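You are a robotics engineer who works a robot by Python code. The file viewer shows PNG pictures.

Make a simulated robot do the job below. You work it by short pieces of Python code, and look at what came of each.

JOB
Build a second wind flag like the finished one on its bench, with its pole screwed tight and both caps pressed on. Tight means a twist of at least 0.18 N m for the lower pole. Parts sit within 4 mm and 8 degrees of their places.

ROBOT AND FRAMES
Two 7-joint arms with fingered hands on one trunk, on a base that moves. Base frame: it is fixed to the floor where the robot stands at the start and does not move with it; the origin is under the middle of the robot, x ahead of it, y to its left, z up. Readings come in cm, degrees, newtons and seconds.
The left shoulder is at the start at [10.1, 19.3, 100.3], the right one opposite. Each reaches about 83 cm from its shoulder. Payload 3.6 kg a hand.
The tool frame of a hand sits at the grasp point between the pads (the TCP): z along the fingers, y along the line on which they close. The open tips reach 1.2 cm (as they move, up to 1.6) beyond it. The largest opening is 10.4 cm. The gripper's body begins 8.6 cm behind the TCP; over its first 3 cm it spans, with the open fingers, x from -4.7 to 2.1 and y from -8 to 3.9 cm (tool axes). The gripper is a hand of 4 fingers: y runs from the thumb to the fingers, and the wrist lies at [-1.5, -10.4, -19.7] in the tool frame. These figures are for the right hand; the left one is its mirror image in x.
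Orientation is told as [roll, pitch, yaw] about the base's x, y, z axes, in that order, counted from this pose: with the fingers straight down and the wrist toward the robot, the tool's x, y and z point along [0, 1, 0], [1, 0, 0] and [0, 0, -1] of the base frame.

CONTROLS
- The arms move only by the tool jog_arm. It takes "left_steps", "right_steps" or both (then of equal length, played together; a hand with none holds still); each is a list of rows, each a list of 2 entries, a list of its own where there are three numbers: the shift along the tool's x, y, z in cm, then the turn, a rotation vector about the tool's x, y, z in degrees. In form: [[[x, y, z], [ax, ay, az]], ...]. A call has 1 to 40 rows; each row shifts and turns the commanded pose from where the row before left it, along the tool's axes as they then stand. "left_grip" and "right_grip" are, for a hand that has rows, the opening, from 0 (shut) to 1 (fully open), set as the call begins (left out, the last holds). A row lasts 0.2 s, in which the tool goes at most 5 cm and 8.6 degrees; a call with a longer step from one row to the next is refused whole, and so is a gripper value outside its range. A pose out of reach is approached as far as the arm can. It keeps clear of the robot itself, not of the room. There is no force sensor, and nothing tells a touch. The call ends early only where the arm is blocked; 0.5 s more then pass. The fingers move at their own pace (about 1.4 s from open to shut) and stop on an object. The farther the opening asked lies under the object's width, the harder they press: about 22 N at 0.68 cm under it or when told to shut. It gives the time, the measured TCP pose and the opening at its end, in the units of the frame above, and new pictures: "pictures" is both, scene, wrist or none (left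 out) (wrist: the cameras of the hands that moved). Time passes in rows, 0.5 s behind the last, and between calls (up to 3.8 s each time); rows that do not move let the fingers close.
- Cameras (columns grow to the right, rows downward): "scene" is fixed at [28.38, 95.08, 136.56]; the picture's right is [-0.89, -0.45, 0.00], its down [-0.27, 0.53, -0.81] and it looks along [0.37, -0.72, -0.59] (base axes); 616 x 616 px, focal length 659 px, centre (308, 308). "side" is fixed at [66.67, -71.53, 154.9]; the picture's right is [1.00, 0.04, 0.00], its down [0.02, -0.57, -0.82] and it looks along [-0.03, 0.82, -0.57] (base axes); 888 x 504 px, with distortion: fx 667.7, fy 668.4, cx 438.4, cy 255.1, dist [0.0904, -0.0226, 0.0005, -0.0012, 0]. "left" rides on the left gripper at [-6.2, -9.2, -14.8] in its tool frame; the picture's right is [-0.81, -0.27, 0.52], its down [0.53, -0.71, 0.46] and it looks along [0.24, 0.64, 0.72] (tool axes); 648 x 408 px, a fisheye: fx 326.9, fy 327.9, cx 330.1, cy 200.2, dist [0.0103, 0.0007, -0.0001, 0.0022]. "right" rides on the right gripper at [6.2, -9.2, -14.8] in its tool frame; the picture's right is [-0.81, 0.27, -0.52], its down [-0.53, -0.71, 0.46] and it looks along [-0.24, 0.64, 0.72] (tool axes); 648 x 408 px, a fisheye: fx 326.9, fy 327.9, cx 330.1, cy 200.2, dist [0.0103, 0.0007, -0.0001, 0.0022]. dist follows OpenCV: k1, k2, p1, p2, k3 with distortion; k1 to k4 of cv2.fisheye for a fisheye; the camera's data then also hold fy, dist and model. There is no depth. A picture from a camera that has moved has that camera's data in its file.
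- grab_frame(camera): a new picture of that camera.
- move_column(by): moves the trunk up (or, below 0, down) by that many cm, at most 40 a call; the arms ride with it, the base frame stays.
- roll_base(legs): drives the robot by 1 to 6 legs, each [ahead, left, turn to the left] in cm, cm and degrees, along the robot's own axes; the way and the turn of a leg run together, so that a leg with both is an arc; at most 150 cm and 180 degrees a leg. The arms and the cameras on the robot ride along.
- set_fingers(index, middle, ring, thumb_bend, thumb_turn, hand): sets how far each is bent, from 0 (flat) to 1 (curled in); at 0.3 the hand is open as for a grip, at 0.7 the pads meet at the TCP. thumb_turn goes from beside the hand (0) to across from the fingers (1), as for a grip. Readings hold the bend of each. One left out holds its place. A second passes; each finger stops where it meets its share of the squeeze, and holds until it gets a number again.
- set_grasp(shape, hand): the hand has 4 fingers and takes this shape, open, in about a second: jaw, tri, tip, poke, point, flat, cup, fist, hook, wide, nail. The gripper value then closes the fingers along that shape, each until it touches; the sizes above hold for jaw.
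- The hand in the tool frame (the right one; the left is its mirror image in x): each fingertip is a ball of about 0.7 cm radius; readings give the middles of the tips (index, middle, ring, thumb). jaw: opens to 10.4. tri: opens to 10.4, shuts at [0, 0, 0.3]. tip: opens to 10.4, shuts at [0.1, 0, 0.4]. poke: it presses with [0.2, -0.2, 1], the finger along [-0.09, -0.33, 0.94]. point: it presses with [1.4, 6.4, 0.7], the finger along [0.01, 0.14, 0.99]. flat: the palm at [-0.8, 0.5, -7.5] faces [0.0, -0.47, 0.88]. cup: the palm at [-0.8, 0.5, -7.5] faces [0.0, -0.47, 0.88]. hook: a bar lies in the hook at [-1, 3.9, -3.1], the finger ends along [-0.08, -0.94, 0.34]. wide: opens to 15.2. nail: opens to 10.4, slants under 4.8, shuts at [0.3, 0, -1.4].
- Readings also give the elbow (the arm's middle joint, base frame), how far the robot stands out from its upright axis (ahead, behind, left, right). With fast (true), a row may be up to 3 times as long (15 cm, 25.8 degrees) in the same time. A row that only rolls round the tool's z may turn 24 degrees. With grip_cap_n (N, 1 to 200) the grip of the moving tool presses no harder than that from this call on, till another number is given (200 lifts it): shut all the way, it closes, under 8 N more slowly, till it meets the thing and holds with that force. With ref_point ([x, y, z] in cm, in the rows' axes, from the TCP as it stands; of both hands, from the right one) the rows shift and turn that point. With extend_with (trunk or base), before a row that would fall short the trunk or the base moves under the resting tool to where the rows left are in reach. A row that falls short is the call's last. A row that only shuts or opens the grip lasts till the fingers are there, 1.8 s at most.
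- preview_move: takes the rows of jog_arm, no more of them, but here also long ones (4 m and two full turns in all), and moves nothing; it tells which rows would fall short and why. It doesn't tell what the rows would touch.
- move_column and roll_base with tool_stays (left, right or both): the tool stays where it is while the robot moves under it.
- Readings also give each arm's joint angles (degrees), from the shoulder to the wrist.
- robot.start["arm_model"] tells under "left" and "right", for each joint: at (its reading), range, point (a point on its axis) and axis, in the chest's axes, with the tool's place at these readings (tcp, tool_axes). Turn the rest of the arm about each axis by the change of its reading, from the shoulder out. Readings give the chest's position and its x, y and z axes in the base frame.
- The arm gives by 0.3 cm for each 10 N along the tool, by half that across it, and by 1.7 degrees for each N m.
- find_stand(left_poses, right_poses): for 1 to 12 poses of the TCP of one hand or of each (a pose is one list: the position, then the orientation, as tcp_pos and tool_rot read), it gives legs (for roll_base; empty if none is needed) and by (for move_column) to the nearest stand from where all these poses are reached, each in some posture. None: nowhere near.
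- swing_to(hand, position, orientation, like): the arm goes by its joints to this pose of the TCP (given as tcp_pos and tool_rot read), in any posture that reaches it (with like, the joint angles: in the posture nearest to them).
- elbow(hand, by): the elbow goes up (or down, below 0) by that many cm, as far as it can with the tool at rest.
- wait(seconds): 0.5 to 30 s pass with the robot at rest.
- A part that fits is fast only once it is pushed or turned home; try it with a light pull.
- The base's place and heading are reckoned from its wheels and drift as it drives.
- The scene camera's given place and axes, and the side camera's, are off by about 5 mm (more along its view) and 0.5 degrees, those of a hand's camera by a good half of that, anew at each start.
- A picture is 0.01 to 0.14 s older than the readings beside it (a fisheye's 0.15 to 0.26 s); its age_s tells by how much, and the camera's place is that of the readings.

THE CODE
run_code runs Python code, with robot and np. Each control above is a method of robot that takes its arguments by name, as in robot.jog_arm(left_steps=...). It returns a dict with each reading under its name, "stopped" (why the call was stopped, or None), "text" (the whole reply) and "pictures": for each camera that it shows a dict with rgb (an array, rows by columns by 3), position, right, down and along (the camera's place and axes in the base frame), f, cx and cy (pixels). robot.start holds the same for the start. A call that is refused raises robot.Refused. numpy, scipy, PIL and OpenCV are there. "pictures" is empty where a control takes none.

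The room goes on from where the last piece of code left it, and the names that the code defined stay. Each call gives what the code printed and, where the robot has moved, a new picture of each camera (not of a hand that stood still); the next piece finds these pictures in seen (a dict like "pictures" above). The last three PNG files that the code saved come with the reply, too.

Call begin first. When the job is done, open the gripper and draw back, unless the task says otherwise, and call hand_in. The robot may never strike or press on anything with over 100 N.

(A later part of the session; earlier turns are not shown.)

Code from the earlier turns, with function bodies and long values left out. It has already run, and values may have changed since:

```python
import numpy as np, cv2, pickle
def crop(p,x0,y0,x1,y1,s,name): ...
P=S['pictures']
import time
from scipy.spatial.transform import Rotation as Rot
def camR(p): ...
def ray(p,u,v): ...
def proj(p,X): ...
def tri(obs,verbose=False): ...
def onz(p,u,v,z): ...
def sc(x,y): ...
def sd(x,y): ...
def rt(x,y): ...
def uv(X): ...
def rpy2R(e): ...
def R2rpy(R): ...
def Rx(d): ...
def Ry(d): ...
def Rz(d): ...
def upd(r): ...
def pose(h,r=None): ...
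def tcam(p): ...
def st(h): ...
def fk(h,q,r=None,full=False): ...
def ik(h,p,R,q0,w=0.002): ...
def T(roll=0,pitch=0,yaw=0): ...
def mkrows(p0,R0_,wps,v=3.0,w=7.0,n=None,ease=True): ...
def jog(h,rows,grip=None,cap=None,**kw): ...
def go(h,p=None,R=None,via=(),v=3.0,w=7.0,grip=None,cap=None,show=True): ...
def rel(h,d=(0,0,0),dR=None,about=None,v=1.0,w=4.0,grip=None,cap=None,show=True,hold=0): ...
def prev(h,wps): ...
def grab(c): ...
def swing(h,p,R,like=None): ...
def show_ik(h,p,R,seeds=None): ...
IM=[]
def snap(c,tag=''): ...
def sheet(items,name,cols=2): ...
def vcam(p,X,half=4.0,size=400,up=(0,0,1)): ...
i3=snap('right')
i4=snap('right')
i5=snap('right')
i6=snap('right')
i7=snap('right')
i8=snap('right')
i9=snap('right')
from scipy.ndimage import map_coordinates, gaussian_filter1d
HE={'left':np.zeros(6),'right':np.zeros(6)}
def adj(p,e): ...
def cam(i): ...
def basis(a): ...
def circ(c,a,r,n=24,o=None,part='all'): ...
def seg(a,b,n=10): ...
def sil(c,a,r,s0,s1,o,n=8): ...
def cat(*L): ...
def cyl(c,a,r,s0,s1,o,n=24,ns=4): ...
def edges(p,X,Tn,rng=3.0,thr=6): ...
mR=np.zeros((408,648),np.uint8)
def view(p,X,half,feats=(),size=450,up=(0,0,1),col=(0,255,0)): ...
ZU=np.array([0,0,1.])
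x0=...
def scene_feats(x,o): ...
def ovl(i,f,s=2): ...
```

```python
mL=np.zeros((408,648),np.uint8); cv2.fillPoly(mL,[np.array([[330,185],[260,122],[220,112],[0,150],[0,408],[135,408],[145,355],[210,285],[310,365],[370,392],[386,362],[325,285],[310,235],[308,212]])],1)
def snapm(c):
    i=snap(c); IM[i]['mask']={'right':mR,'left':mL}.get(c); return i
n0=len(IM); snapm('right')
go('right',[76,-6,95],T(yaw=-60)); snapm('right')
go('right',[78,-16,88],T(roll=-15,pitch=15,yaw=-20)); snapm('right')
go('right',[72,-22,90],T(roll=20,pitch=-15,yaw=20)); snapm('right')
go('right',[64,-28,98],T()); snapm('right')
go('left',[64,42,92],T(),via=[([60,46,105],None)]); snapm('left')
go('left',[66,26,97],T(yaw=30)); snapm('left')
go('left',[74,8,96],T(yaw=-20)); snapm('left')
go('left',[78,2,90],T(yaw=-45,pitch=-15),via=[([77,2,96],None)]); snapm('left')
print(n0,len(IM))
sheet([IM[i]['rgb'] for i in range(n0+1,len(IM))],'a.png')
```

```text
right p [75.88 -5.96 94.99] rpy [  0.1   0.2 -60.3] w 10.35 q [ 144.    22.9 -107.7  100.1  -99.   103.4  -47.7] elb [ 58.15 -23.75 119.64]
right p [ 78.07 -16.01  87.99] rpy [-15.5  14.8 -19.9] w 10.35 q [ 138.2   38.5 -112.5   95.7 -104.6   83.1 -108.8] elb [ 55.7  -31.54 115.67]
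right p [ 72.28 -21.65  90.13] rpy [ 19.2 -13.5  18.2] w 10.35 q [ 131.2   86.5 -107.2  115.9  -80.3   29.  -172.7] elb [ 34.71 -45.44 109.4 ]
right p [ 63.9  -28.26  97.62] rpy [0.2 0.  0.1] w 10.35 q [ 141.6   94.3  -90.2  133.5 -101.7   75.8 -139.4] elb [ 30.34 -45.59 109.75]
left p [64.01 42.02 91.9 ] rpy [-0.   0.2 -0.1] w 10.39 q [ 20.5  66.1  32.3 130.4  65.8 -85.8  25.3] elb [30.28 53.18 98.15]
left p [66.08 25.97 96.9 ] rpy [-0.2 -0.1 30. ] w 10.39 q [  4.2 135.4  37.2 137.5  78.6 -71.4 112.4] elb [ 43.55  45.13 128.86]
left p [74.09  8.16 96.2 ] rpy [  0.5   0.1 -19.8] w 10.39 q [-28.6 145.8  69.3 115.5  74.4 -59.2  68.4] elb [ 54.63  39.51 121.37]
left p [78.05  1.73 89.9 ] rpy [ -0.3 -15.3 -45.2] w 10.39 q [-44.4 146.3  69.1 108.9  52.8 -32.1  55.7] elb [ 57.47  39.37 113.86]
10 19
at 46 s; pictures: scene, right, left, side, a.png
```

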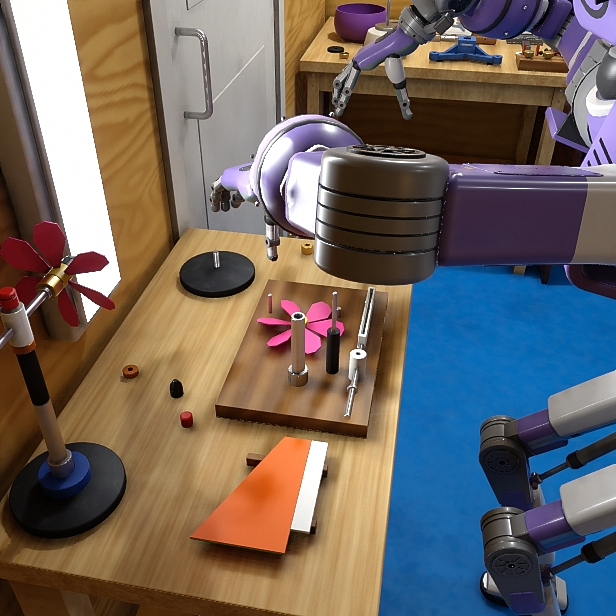

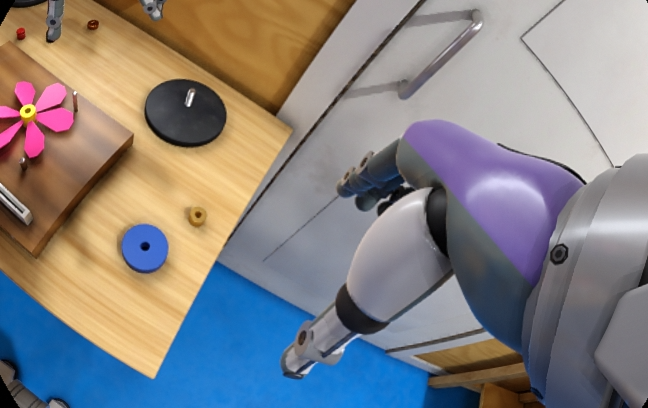

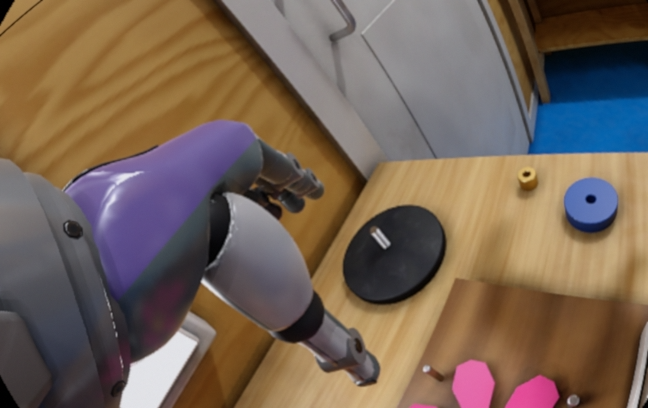

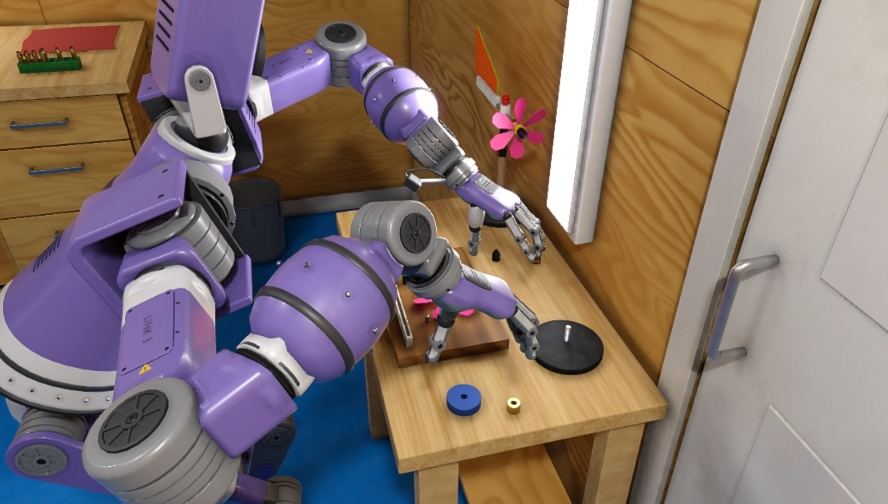

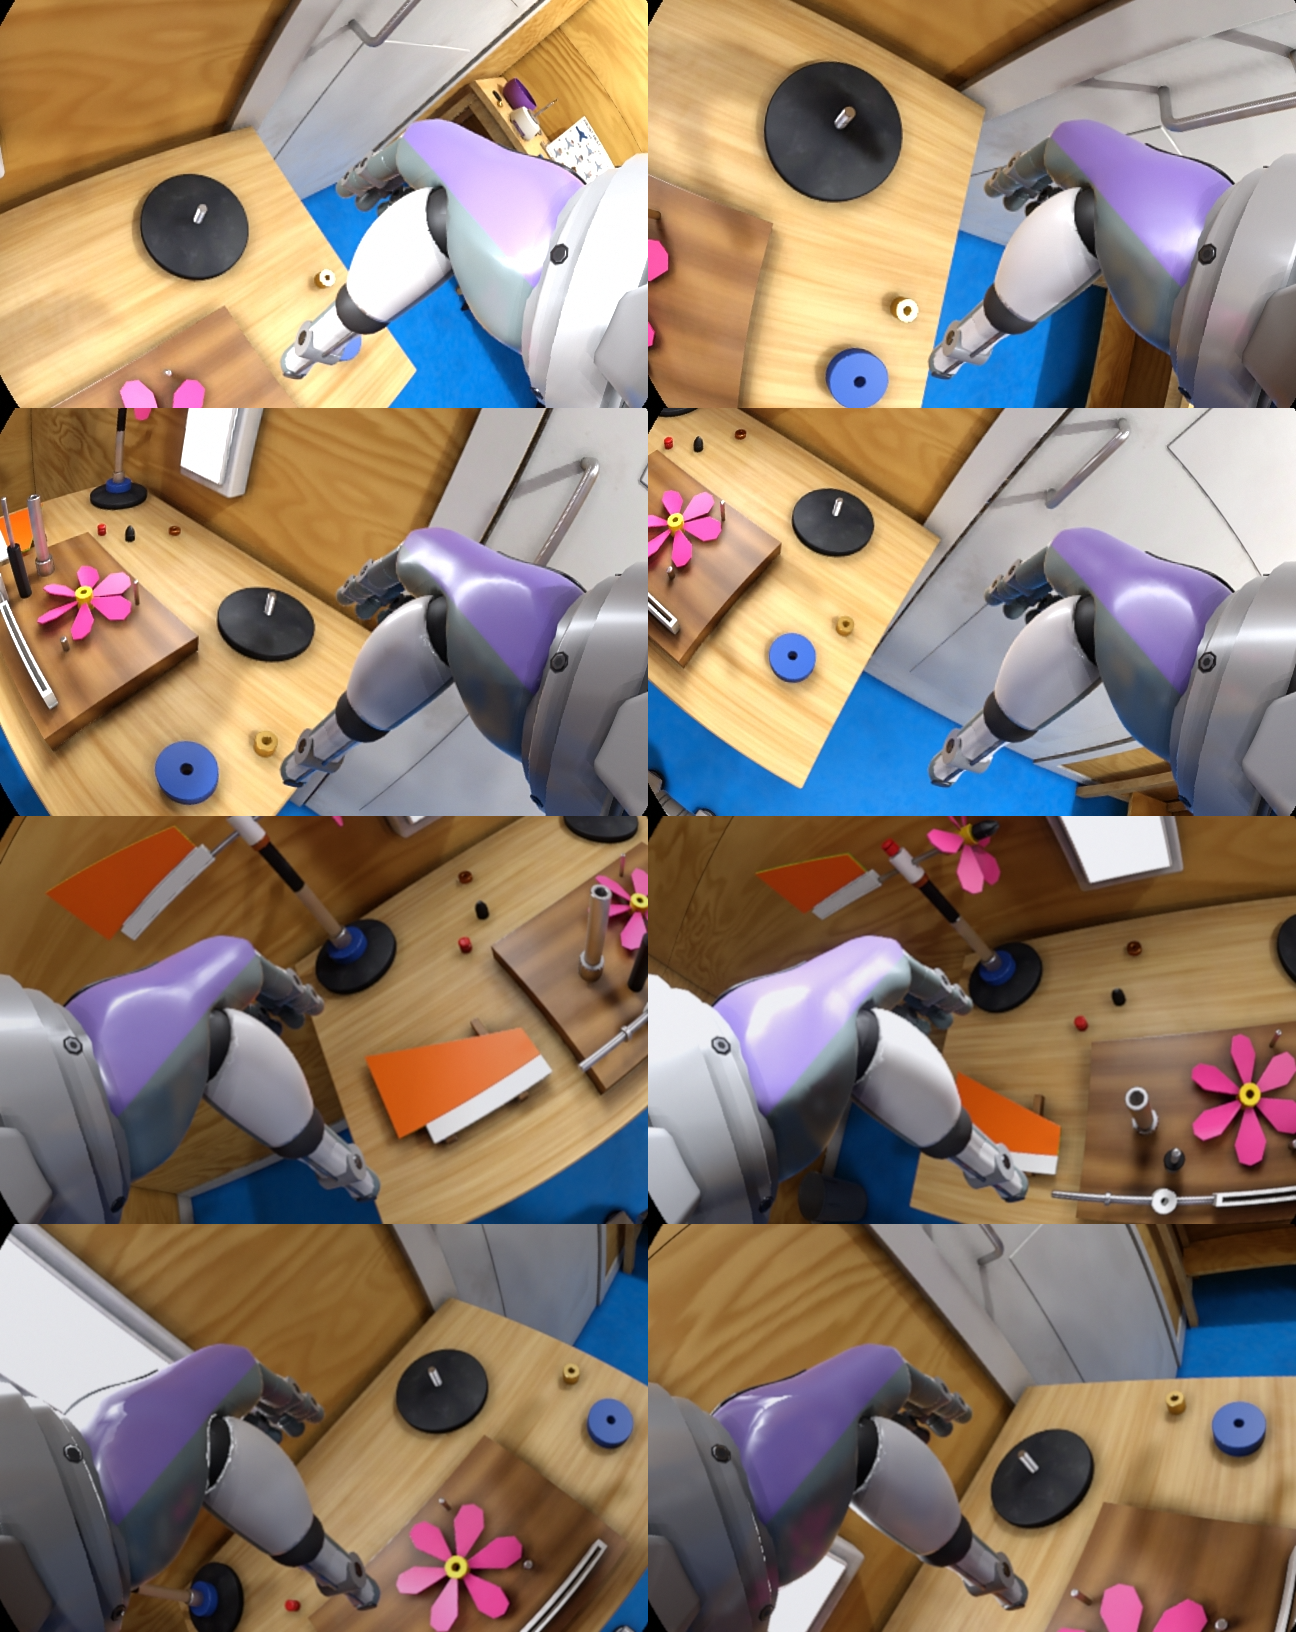

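```python
for c in ('scene','side'):
    p=tcam(P[c]); p['cam']=c; IM.append(p)
iSC,iSD=len(IM)-2,len(IM)-1
x0.update(t1x=98.0,t1y=-23.2,t2x=53.8,t2y=-23.4,t3x=53.8,t3y=49.6,t4x=98.0,t4y=49.6,bR=6.45,lR=2.7,sR=.95,bx=87.2,by=-7.9,sy=-18.9,ly=-15.5,rx=90.8,c1x=77.7,c4x=77.7,c1y=-5.3,c2y=-5.3)
def scene_feats(x,o):
    cs=[[x['c%dx'%k],x['c%dy'%k],x['cz']] for k in (1,2,3,4)]; ts=[[x['t%dx'%k],x['t%dy'%k],x['zt']] for k in (1,2,3,4)]
    return cat(cyl([x['bx'],x['by'],x['zt']],ZU,x['bR'],0,x['bh'],o,40,1),cyl([x['rx'],x['ry'],x['zt']],ZU,x['bR'],0,x['bh'],o,32,1),
      cyl([x['lx'],x['ly'],x['zt']],ZU,x['lR'],0,x['lh'],o,28,2),circ([x['lx'],x['ly'],x['zt']+x['lh']],ZU,x['lr'],10),
      cyl([x['sx'],x['sy'],x['zt']],ZU,x['sR'],0,x['sh'],o,14,2),circ([x['px'],x['py'],x['pz']],ZU,x['pR'],14),circ([x['qx'],x['qy'],x['qz']],ZU,x['qR'],14),
      *[seg(cs[k],cs[(k+1)%4],12) for k in range(4)],*[seg(ts[k],ts[(k+1)%4],14) for k in range(3)])
from scipy.sparse import lil_matrix
def BA(x,ids,rngs=(8,6,4,3,2,1.5)):
    keys=list(x); cams=['left','right','scene','side']
    v=np.r_[[x[k] for k in keys],np.concatenate([HE[c] for c in cams]),np.concatenate([IM[i].get('e',np.zeros(6)) for i in ids])]
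    nk=len(keys); v00=v.copy()
    def cm(v,j):
        i=ids[j]; c=cams.index(IM[i]['cam']); return adj(adj(IM[i],v[nk+6*c:nk+6*c+6]),v[nk+24+6*j:nk+30+6*j])
    sig=np.r_[np.ones(nk)*1.0,np.tile([.3,.3,.3,.3,.3,.3],2),np.tile([1,1,1,.7,.7,.7],2),np.tile([.1,.1,.1,.2,.2,.2],len(ids))]
    mu=np.r_[v[:nk],np.zeros(len(v)-nk)]
    for rng in rngs:
        xx=dict(zip(keys,v[:nk])); M=[]
        for j in range(len(ids)):
            p=cm(v,j); X,Tn=scene_feats(xx,p['position']); M.append(edges(p,X,Tn,rng,8)+(p['position'],))
        def rj(v,j,X=None):
            t,nn,ok,o=M[j]; p=cm(v,j)
            if X is None: X=scene_feats(dict(zip(keys,v[:nk])),o)[0]
            return ((proj(p,X[ok])-t[ok])*nn[ok]).sum(1)
        for it in range(3):
            H=np.diag(1/sig**2); g=(v-mu)/sig**2; allr=[]
            for j in range(len(ids)):
                r0=rj(v,j); c=cams.index(IM[ids[j]]['cam']); cols=list(range(nk))+list(range(nk+6*c,nk+6*c+6))+list(range(nk+24+6*j,nk+30+6*j))
                X=scene_feats(dict(zip(keys,v[:nk])),M[j][3])[0]
                if it==0:
                    J=np.zeros((len(r0),len(cols)))
                    for a,cc in enumerate(cols):
                        w=v.copy(); w[cc]+=1e-3; J[:,a]=(rj(w,j,None if cc<nk else X)-r0)/1e-3
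                    JJ[j]=J
                J=JJ[j]; s=max(rng/5,.35); W=1/(1+(r0/s)**2)/max(s,.6)**2
                H[np.ix_(cols,cols)]+=J.T@(J*W[:,None]); g[cols]+=J.T@(W*r0); allr.append(r0)
            v=v-np.linalg.solve(H,g)
        print(rng,'median |r|',np.median(np.abs(np.concatenate(allr))).round(2),end='; ')
    for k,c in enumerate(cams): HE[c]=v[nk+6*k:nk+6*k+6].copy()
    for j,i in enumerate(ids): IM[i]['e']=v[nk+24+6*j:nk+30+6*j].copy()
    sd_=np.sqrt(np.diag(np.linalg.inv(H))); print('\nsd HE',sd_[nk:nk+12])
    print([round(float(np.median(np.abs(a))),2) for a in allr])
    return dict(zip(keys,v[:nk]))
JJ={}
t=time.time(); X1=BA(x0,list(range(len(IM))),(9,7,5,4,3,2,2,1.5)); print(time.time()-t)
print({k:round(float(v),2) for k,v in X1.items()}); print(HE)
print(np.array([p['e'] for p in IM]))
sheet([ovl(i,lambda o:scene_feats(X1,o))[:, :760] for i in (0,2,3,4)],'a.png')
```

```text
9 median |r| 0.81; 7 median |r| 0.61; 5 median |r| 0.5; 4 median |r| 0.41; 3 median |r| 0.36; 2 median |r| 0.33; 2 median |r| 0.31; 1.5 median |r| 0.26; 
sd HE [0.1  0.1  0.1  0.12 0.11 0.11 0.09 0.08 0.09 0.08 0.08 0.08]
[0.29, 0.29, 0.32, 0.26, 0.23, 0.27, 0.36, 0.52, 0.48, 0.48, 0.24, 0.32, 0.21, 0.24, 0.25, 0.27, 0.49, 0.3, 0.24, 0.24, 0.18]
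16.896278142929077
{'zt': 74.09, 'bx': 87.1, 'by': -8.0, 'bR': 6.61, 'bh': 0.54, 'rx': 90.73, 'ry': 39.39, 'lx': 65.96, 'ly': -15.76, 'lR': 2.78, 'lh': 1.51, 'lr': 0.54, 'sx': 73.26, 'sy': -18.98, 'sR': 0.42, 'sh': 1.43, 'px': 69.04, 'py': 7.19, 'pz': 78.7, 'pR': 0.76, 'qx': 67.72, 'qy': 18.07, 'qz': 87.35, 'qR': 0.55, 'c1x': 77.28, 'c1y': -5.5, 'c2x': 57.28, 'c2y': -5.41, 'c3x': 57.37, 'c3y': 24.62, 'c4x': 77.26, 'c4y': 24.57, 'cz': 76.41, 't1x': 98.0, 't1y': -23.3, 't2x': 53.53, 't2y': -23.78, 't3x': 53.74, 't3y': 49.2, 't4x': 97.99, 't4y': 48.85}
{'left': array([ 0.03, -0.62,  0.26, -0.44,  0.42, -0.26]), 'right': array([-0.  ,  0.05, -0.04, -0.29, -0.17, -0.37]), 'scene': array([-0.54, -0.49, -0.59, -0.02,  0.36, -0.55]), 'side': array([ 0.01, -0.13, -0.81, -0.18, -0.05,  0.33])}
[[-0.01  0.11 -0.09 -0.45 -0.02  0.13]
 [-0.06 -0.21  0.03 -0.    0.33  0.81]
 [ 0.05  0.02  0.03  0.58 -0.28 -0.95]
 [ 0.14  0.04  0.02 -0.15 -0.24  0.16]
 [ 0.14  0.03 -0.1   0.01 -0.02  0.09]
 [ 0.09  0.27 -0.06  0.31 -0.21 -0.79]
 [-0.12 -0.1   0.06 -0.35  0.13 -0.06]
 [-0.02 -0.    0.04 -0.05  0.   -0.09]
 [-0.01  0.07  0.05 -0.14 -0.02 -0.17]
 [ 0.02 -0.01 -0.02 -0.14 -0.04 -0.1 ]
 [-0.18 -0.2   0.05  0.34  0.11  0.32]
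 [ 0.03 -0.05 -0.01  0.09  0.   -0.21]
 [-0.05 -0.07  0.01 -0.02 -0.    0.38]
 [-0.04  0.09 -0.03 -0.23  0.14  0.02]
 [ 0.02  0.01  0.02  0.07  0.04  0.28]
 [-0.14  0.04 -0.06  0.02  0.02  0.1 ]
 [ 0.17  0.04  0.01 -0.17 -0.05  0.23]
 [ 0.07 -0.07  0.18 -0.18  0.07 -0.3 ]
 [-0.09 -0.07 -0.11  0.14  0.15 -0.14]
 [-0.01 -0.   -0.01 -0.    0.03 -0.05]
 [ 0.   -0.   -0.01 -0.01 -0.    0.03]]
at 46 s; pictures: a.png
```

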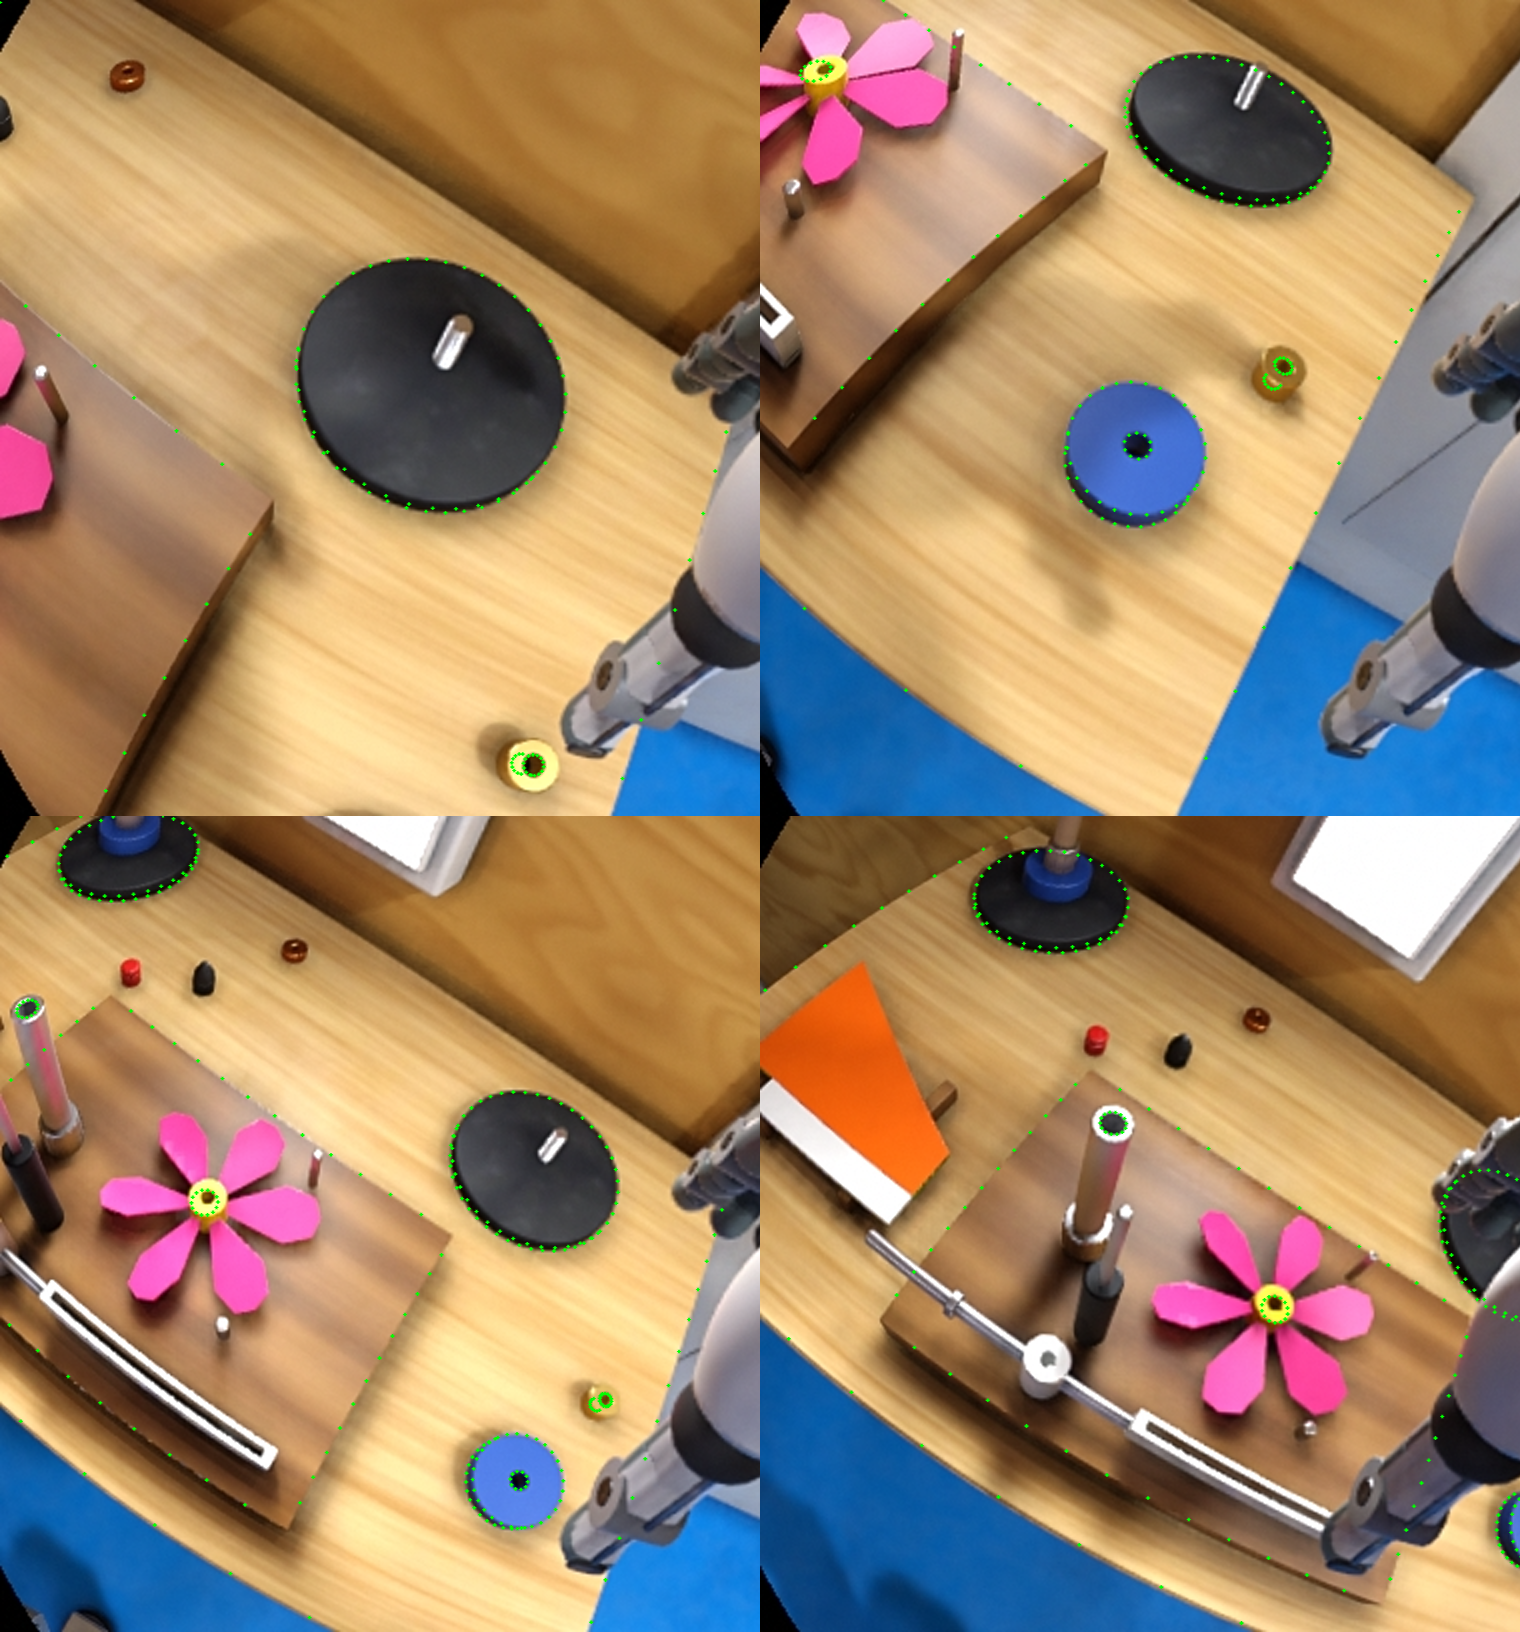

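```python
x1=dict(X1); x1.update(sR=.97,sr=.42,bh=1.1,bR=6.5,bx=87.0,t1y=-23.9,px=69.3,py=7.0,pz=79.0,pR=.42)
def scene_feats(x,o):
    cs=[[x['c%dx'%k],x['c%dy'%k],x['cz']] for k in (1,2,3,4)]; ts=[[x['t%dx'%k],x['t%dy'%k],x['zt']] for k in (1,2,3,4)]
    def disc(cx,cy,n): return cat(circ([cx,cy,x['zt']+x['bh']],ZU,x['bR'],n,o,'far'),circ([cx,cy,x['zt']],ZU,x['bR'],n,o,'near'),sil([cx,cy,x['zt']],ZU,x['bR'],0,x['bh'],o,2))
    return cat(disc(x['bx'],x['by'],48),disc(x['rx'],x['ry'],32),
      cyl([x['lx'],x['ly'],x['zt']],ZU,x['lR'],0,x['lh'],o,28,2),circ([x['lx'],x['ly'],x['zt']+x['lh']],ZU,x['lr'],10),
      cyl([x['sx'],x['sy'],x['zt']],ZU,x['sR'],0,x['sh'],o,14,2),circ([x['sx'],x['sy'],x['zt']+x['sh']],ZU,x['sr'],8),circ([x['px'],x['py'],x['pz']],ZU,x['pR'],12),circ([x['qx'],x['qy'],x['qz']],ZU,x['qR'],14),
      *[seg(cs[k],cs[(k+1)%4],14) for k in range(4)],*[seg(ts[k],ts[(k+1)%4],20) for k in range(3)])
X1=BA(x1,list(range(len(IM))),(3,3,2.5,2,2,2,1.5,1.5))
print({k:round(float(v),2) for k,v in X1.items()}); print(HE)
print(np.array([p['e'] for p in IM]))
sheet([ovl(i,lambda o:scene_feats(X1,o))[:, :760] for i in (1,2,5,7)],'a.png')
sheet([ovl(i,lambda o:scene_feats(X1,o))[:, 536:] for i in (15,16,17,18)],'b.png')
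```

```text
3 median |r| 0.2; 3 median |r| 0.18; 2.5 median |r| 0.16; 2 median |r| 0.15; 2 median |r| 0.14; 2 median |r| 0.13; 1.5 median |r| 0.14; 1.5 median |r| 0.13; 
sd HE [0.09 0.09 0.1  0.11 0.11 0.11 0.09 0.08 0.09 0.07 0.08 0.07]
[0.19, 0.23, 0.24, 0.14, 0.13, 0.24, 0.13, 0.12, 0.12, 0.12, 0.13, 0.23, 0.24, 0.23, 0.24, 0.13, 0.24, 0.14, 0.14, 0.13, 0.13]
{'zt': 74.12, 'bx': 87.13, 'by': -8.02, 'bR': 6.45, 'bh': 1.22, 'rx': 90.88, 'ry': 39.31, 'lx': 66.06, 'ly': -15.78, 'lR': 2.78, 'lh': 1.53, 'lr': 0.54, 'sx': 73.37, 'sy': -19.02, 'sR': 1.08, 'sh': 1.5, 'px': 69.56, 'py': 7.29, 'pz': 78.61, 'pR': 0.41, 'qx': 67.77, 'qy': 18.06, 'qz': 87.4, 'qR': 0.55, 'c1x': 77.42, 'c1y': -5.5, 'c2x': 57.39, 'c2y': -5.45, 'c3x': 57.51, 'c3y': 24.61, 'c4x': 77.45, 'c4y': 24.52, 'cz': 76.46, 't1x': 98.0, 't1y': -23.72, 't2x': 53.66, 't2y': -23.71, 't3x': 53.95, 't3y': 49.11, 't4x': 97.99, 't4y': 48.99, 'sr': 0.42}
{'left': array([ 0.22, -0.52,  0.12, -0.01,  0.  , -0.22]), 'right': array([-0.06,  0.12, -0.15,  0.06,  0.18, -0.26]), 'scene': array([-0.54, -0.63, -0.68, -0.04,  0.3 , -0.29]), 'side': array([-0.32, -0.05, -0.76, -0.13,  0.14,  0.16])}
[[ 0.03  0.06 -0.16 -0.3   0.05  0.06]
 [-0.08 -0.23  0.07 -0.11  0.42  0.76]
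 [ 0.17  0.    0.16  0.61 -0.61 -1.14]
 [ 0.05  0.07 -0.03 -0.18 -0.14  0.15]
 [ 0.13  0.04 -0.02 -0.08 -0.1   0.13]
 [ 0.15  0.27 -0.06  0.28 -0.39 -0.62]
 [-0.08 -0.04  0.07 -0.29  0.13  0.09]
 [-0.03  0.02  0.06 -0.02  0.05 -0.05]
 [-0.01  0.05  0.06 -0.02  0.07 -0.13]
 [ 0.03 -0.06 -0.13 -0.04  0.19 -0.06]
 [-0.23 -0.15  0.01  0.3   0.15  0.35]
 [-0.06 -0.07  0.07  0.18 -0.02 -0.29]
 [-0.04 -0.14 -0.03 -0.23  0.15  0.59]
 [-0.07  0.03 -0.05 -0.3   0.15 -0.22]
 [ 0.03  0.17 -0.04  0.24 -0.03  0.26]
 [-0.14  0.01 -0.04  0.01 -0.01  0.04]
 [ 0.24  0.05  0.08 -0.09 -0.01  0.27]
 [ 0.03 -0.01  0.12 -0.09  0.05 -0.37]
 [-0.1  -0.1  -0.15  0.17 -0.02 -0.04]
 [-0.01 -0.01 -0.01 -0.    0.02 -0.02]
 [-0.   -0.   -0.01 -0.01  0.01  0.01]]
at 46 s; pictures: a.png, b.png
```

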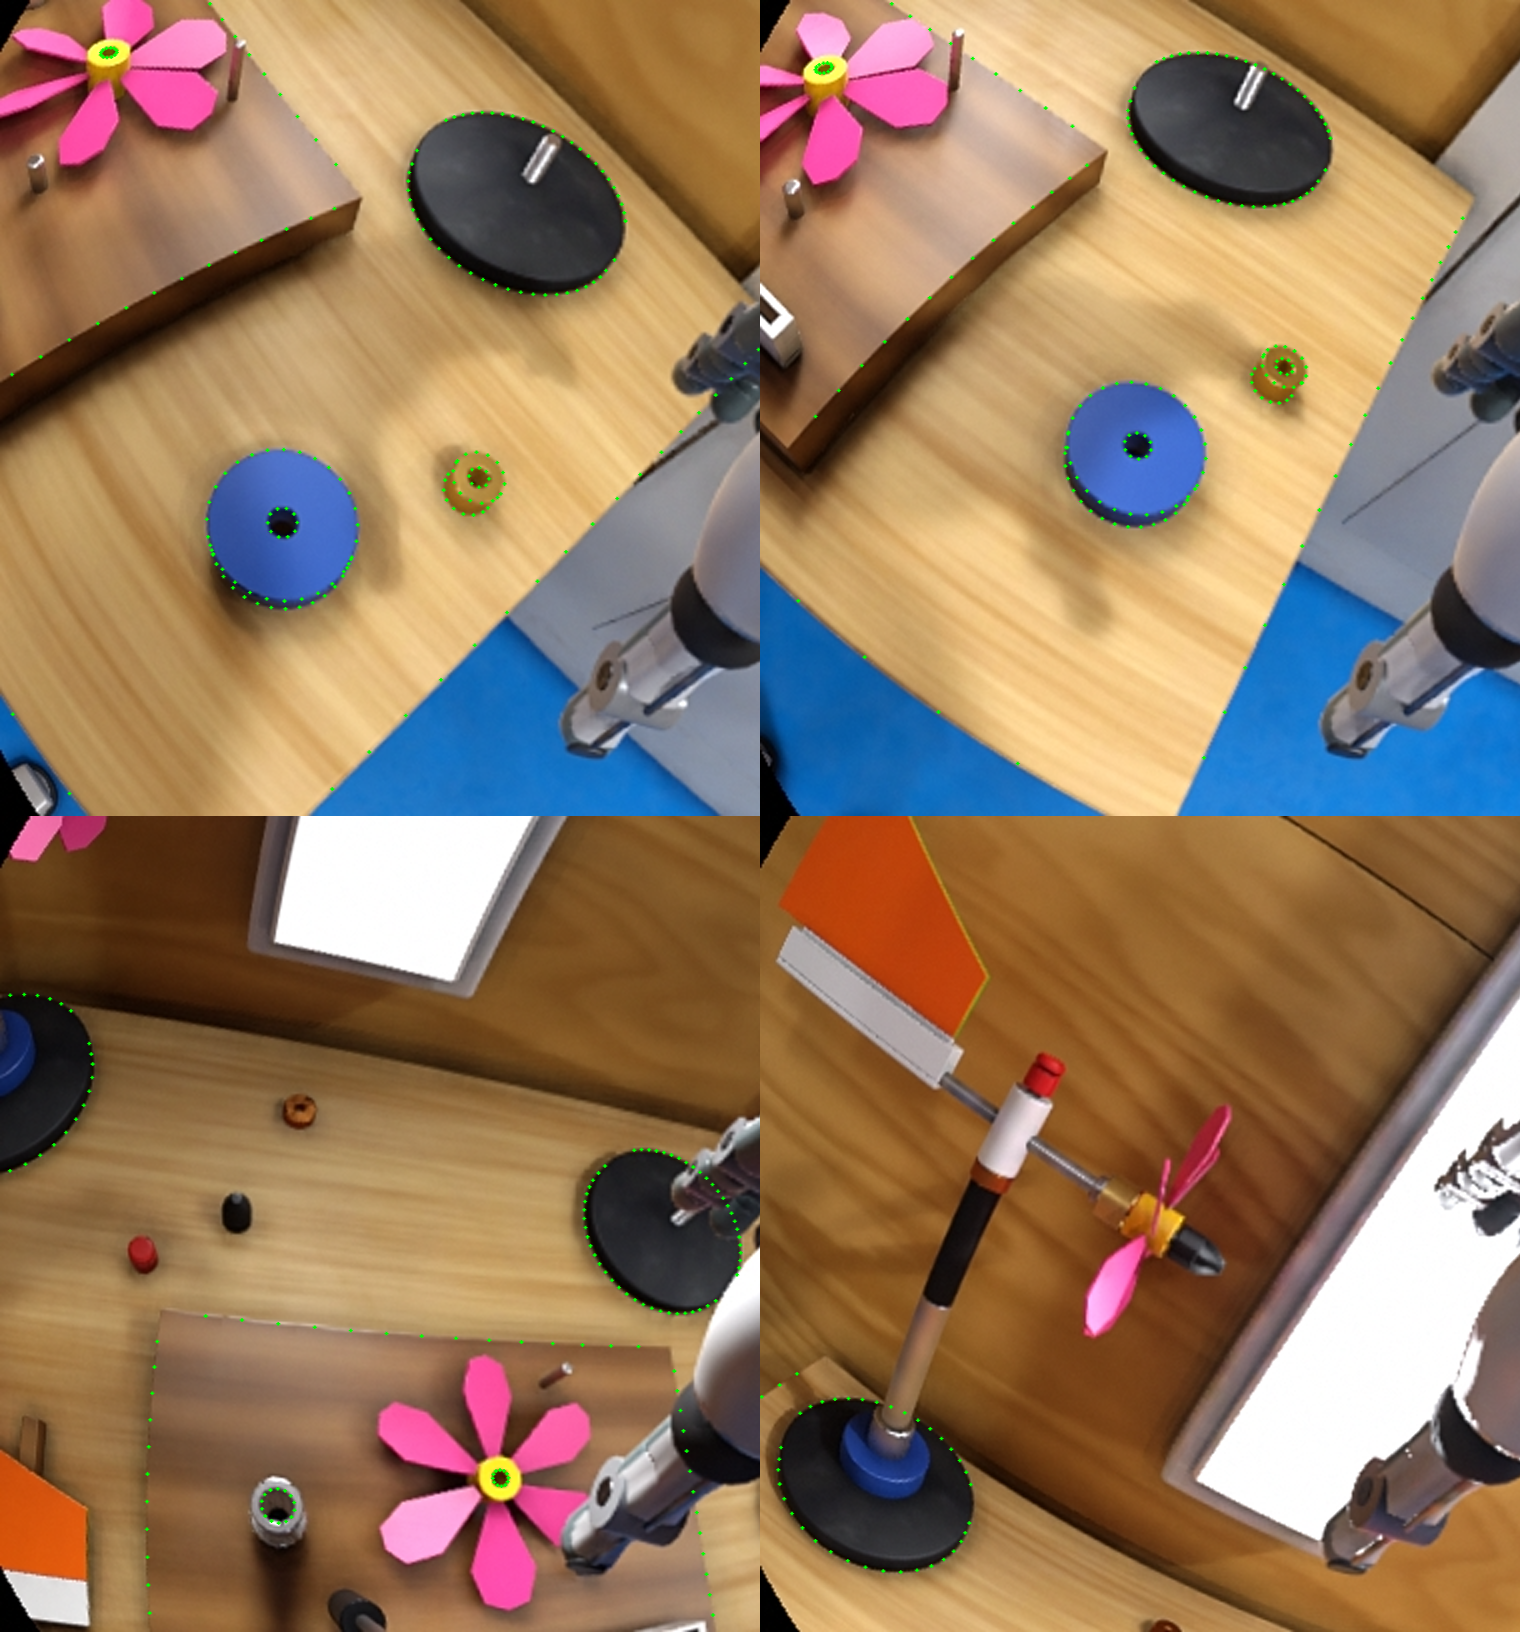

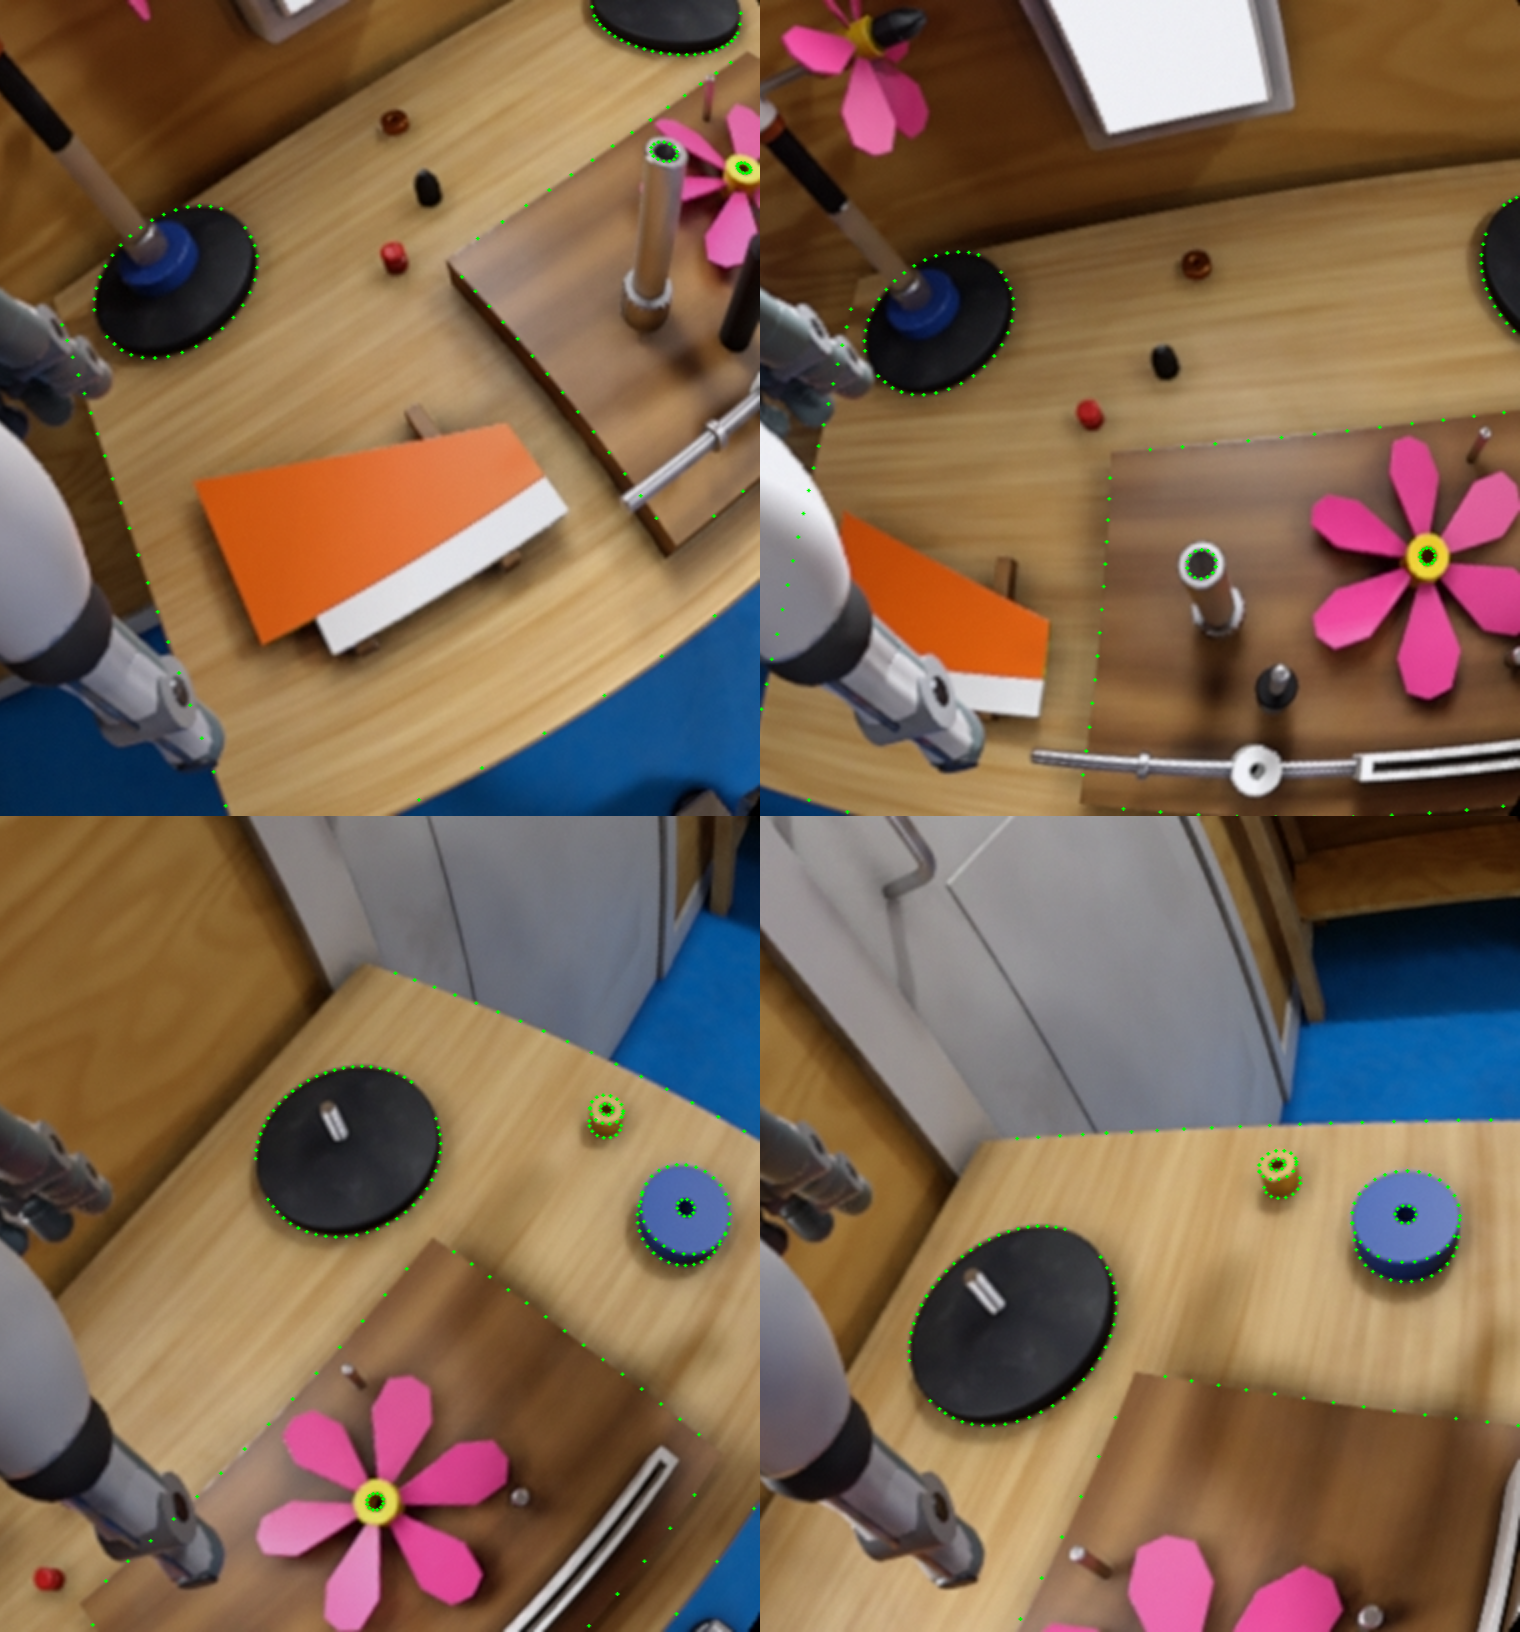

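```python
MAP=dict(X1); USE={'base':True,'blue':True,'brass':True,'prop':True}
def static_feats(o):
    x=MAP
    cs=[[x['c%dx'%k],x['c%dy'%k],x['cz']] for k in (1,2,3,4)]; ts=[[x['t%dx'%k],x['t%dy'%k],x['zt']] for k in (1,2,3,4)]
    def disc(cx,cy,n): return cat(circ([cx,cy,x['zt']+x['bh']],ZU,x['bR'],n,o,'far'),circ([cx,cy,x['zt']],ZU,x['bR'],n,o,'near'),sil([cx,cy,x['zt']],ZU,x['bR'],0,x['bh'],o,2))
    L=[disc(x['rx'],x['ry'],32)]+[seg(cs[k],cs[(k+1)%4],20) for k in range(4)]+[seg(ts[k],ts[(k+1)%4],24) for k in range(3)]
    if USE['base']: L.append(disc(x['bx'],x['by'],64))
    if USE['blue']: L.append(cyl([x['lx'],x['ly'],x['zt']],ZU,x['lR'],0,x['lh'],o,28,2))
    if USE['brass']: L.append(cyl([x['sx'],x['sy'],x['zt']],ZU,x['sR'],0,x['sh'],o,14,2))
    if USE['prop']: L.append(circ([x['px'],x['py'],x['pz']],ZU,x['pR'],12))
    return cat(*L)
def locate(i,rngs=(5,3,2,1.5,1.5),verbose=True):
    p0=adj(IM[i],HE[IM[i]['cam']]); e=np.zeros(6); sig=np.array([.1,.1,.1,.2,.2,.2])
    for rng in rngs:
        p=adj(p0,e); X,Tn=static_feats(p['position']); t,nn,ok=edges(p,X,Tn,rng,8)
        if ok.sum()<3: break
        f=lambda e:((np.atleast_2d(proj(adj(p0,e),X[ok]))-t[ok])*nn[ok]).sum(1)
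        r0=f(e); J=np.stack([(f(e+1e-3*np.eye(6)[k])-r0)/1e-3 for k in range(6)],1)
        for it in range(4):
            r0=f(e); s=max(rng/5,.35); W=1/(1+(r0/s)**2)/max(s,.6)**2
            e=e-np.linalg.solve(np.diag(1/sig**2)+J.T@(J*W[:,None]),e/sig**2+J.T@(W*r0))
    IM[i]['e']=e
    if verbose: print('loc',i,IM[i]['cam'],e,'n',int((np.abs(r0)<.6).sum()),'/',int(ok.sum()))
    return e
def fit(x,free,feat,ids,rngs=(3,2,1.5,1.5),sig=None,thr=6,verbose=True,usemask=True):
    x=dict(x); v=np.array([x[k] for k in free],float); v0=v.copy(); sg=np.array([(sig or {}).get(k,.5) for k in free])
    cs=[cam(i) if not isinstance(i,dict) else i for i in ids]
    if not usemask: cs=[dict(c,mask=None) for c in cs]
    mk=lambda v:{**x,**dict(zip(free,v))}
    for rng in rngs:
        M=[edges(p,*feat(mk(v),p['position']),rng,thr) for p in cs]
        def f(v):
            xx=mk(v); return np.concatenate([((np.atleast_2d(proj(p,feat(xx,p['position'])[0]))-t)*nn).sum(1)[ok] for p,(t,nn,ok) in zip(cs,M)])
        r0=f(v); 
        J=np.stack([(f(v+1e-4*np.eye(len(v))[k])-r0)/1e-4 for k in range(len(v))],1)
        vs=v.copy()
        for it in range(6):
            r=r0+J@(v-vs); s=max(rng/5,.35); W=1/(1+(r/s)**2)/max(s,.5)**2
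            H=np.diag(1/sg**2)+J.T@(J*W[:,None]); v=v-np.linalg.solve(H,(v-v0)/sg**2+J.T@(W*r))
    if verbose: print({k:round(float(a),3) for k,a in zip(free,v)},'sd',np.sqrt(np.diag(np.linalg.inv(H))).round(3).tolist(),'med',np.median(np.abs(r)).round(2),'n',int((np.abs(r)<.6).sum()),'/',len(r))
    return mk(v)
def look(c,loc=True,w=0.5):
    if w: upd(robot.wait(seconds=w))
    i=snapm(c)
    if loc: locate(i)
    return i
i=look('right'); print(IM[14]['e'],IM[14]['position'],IM[i]['position']); i=look('left'); print(IM[18]['e'])
def show(ids,X,half,feat=None,name='a.png',size=400,cols=4,up=(0,0,1)):
    vs=[view(cam(i),X,half,[] if feat is None else (feat if isinstance(feat,list) else [feat]),size,up) for i in ids]; sheet([v['ov'] for v in vs],name,cols); return vs
# stud
f_st=lambda x,o:cat(sil([x['x'],x['y'],0],ZU,x['r'],75.8,x['z']-.3,o,8),circ([x['x'],x['y'],x['z']],ZU,x['r']*.9,12,o,'far'))
STUD=fit(dict(x=87.13,y=-8.02,r=.45,z=79.0),['x','y','r','z'],f_st,[0,1,2,3,11,12,13,17,18])
show([0,1,12,13,17,18,11,2],[87.13,-8.02,77.5],3,lambda o:f_st(STUD,o))
```

```text
loc 21 right [-0.03  0.14 -0.   -0.09 -0.1   0.22] n 217 / 228
[ 0.03  0.17 -0.04  0.24 -0.03  0.26] [ 54.71 -21.96 112.76] [ 54.74 -21.96 112.77]
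loc 22 left [0.03 0.1  0.15 0.03 0.07 0.01] n 170 / 183
[-0.1  -0.1  -0.15  0.17 -0.02 -0.04]
{'x': 87.056, 'y': -7.979, 'r': 0.488, 'z': 79.292} sd [0.013, 0.006, 0.006, 0.022] med 0.24 n 150 / 193
at 47 s; pictures: scene, side, a.png
```

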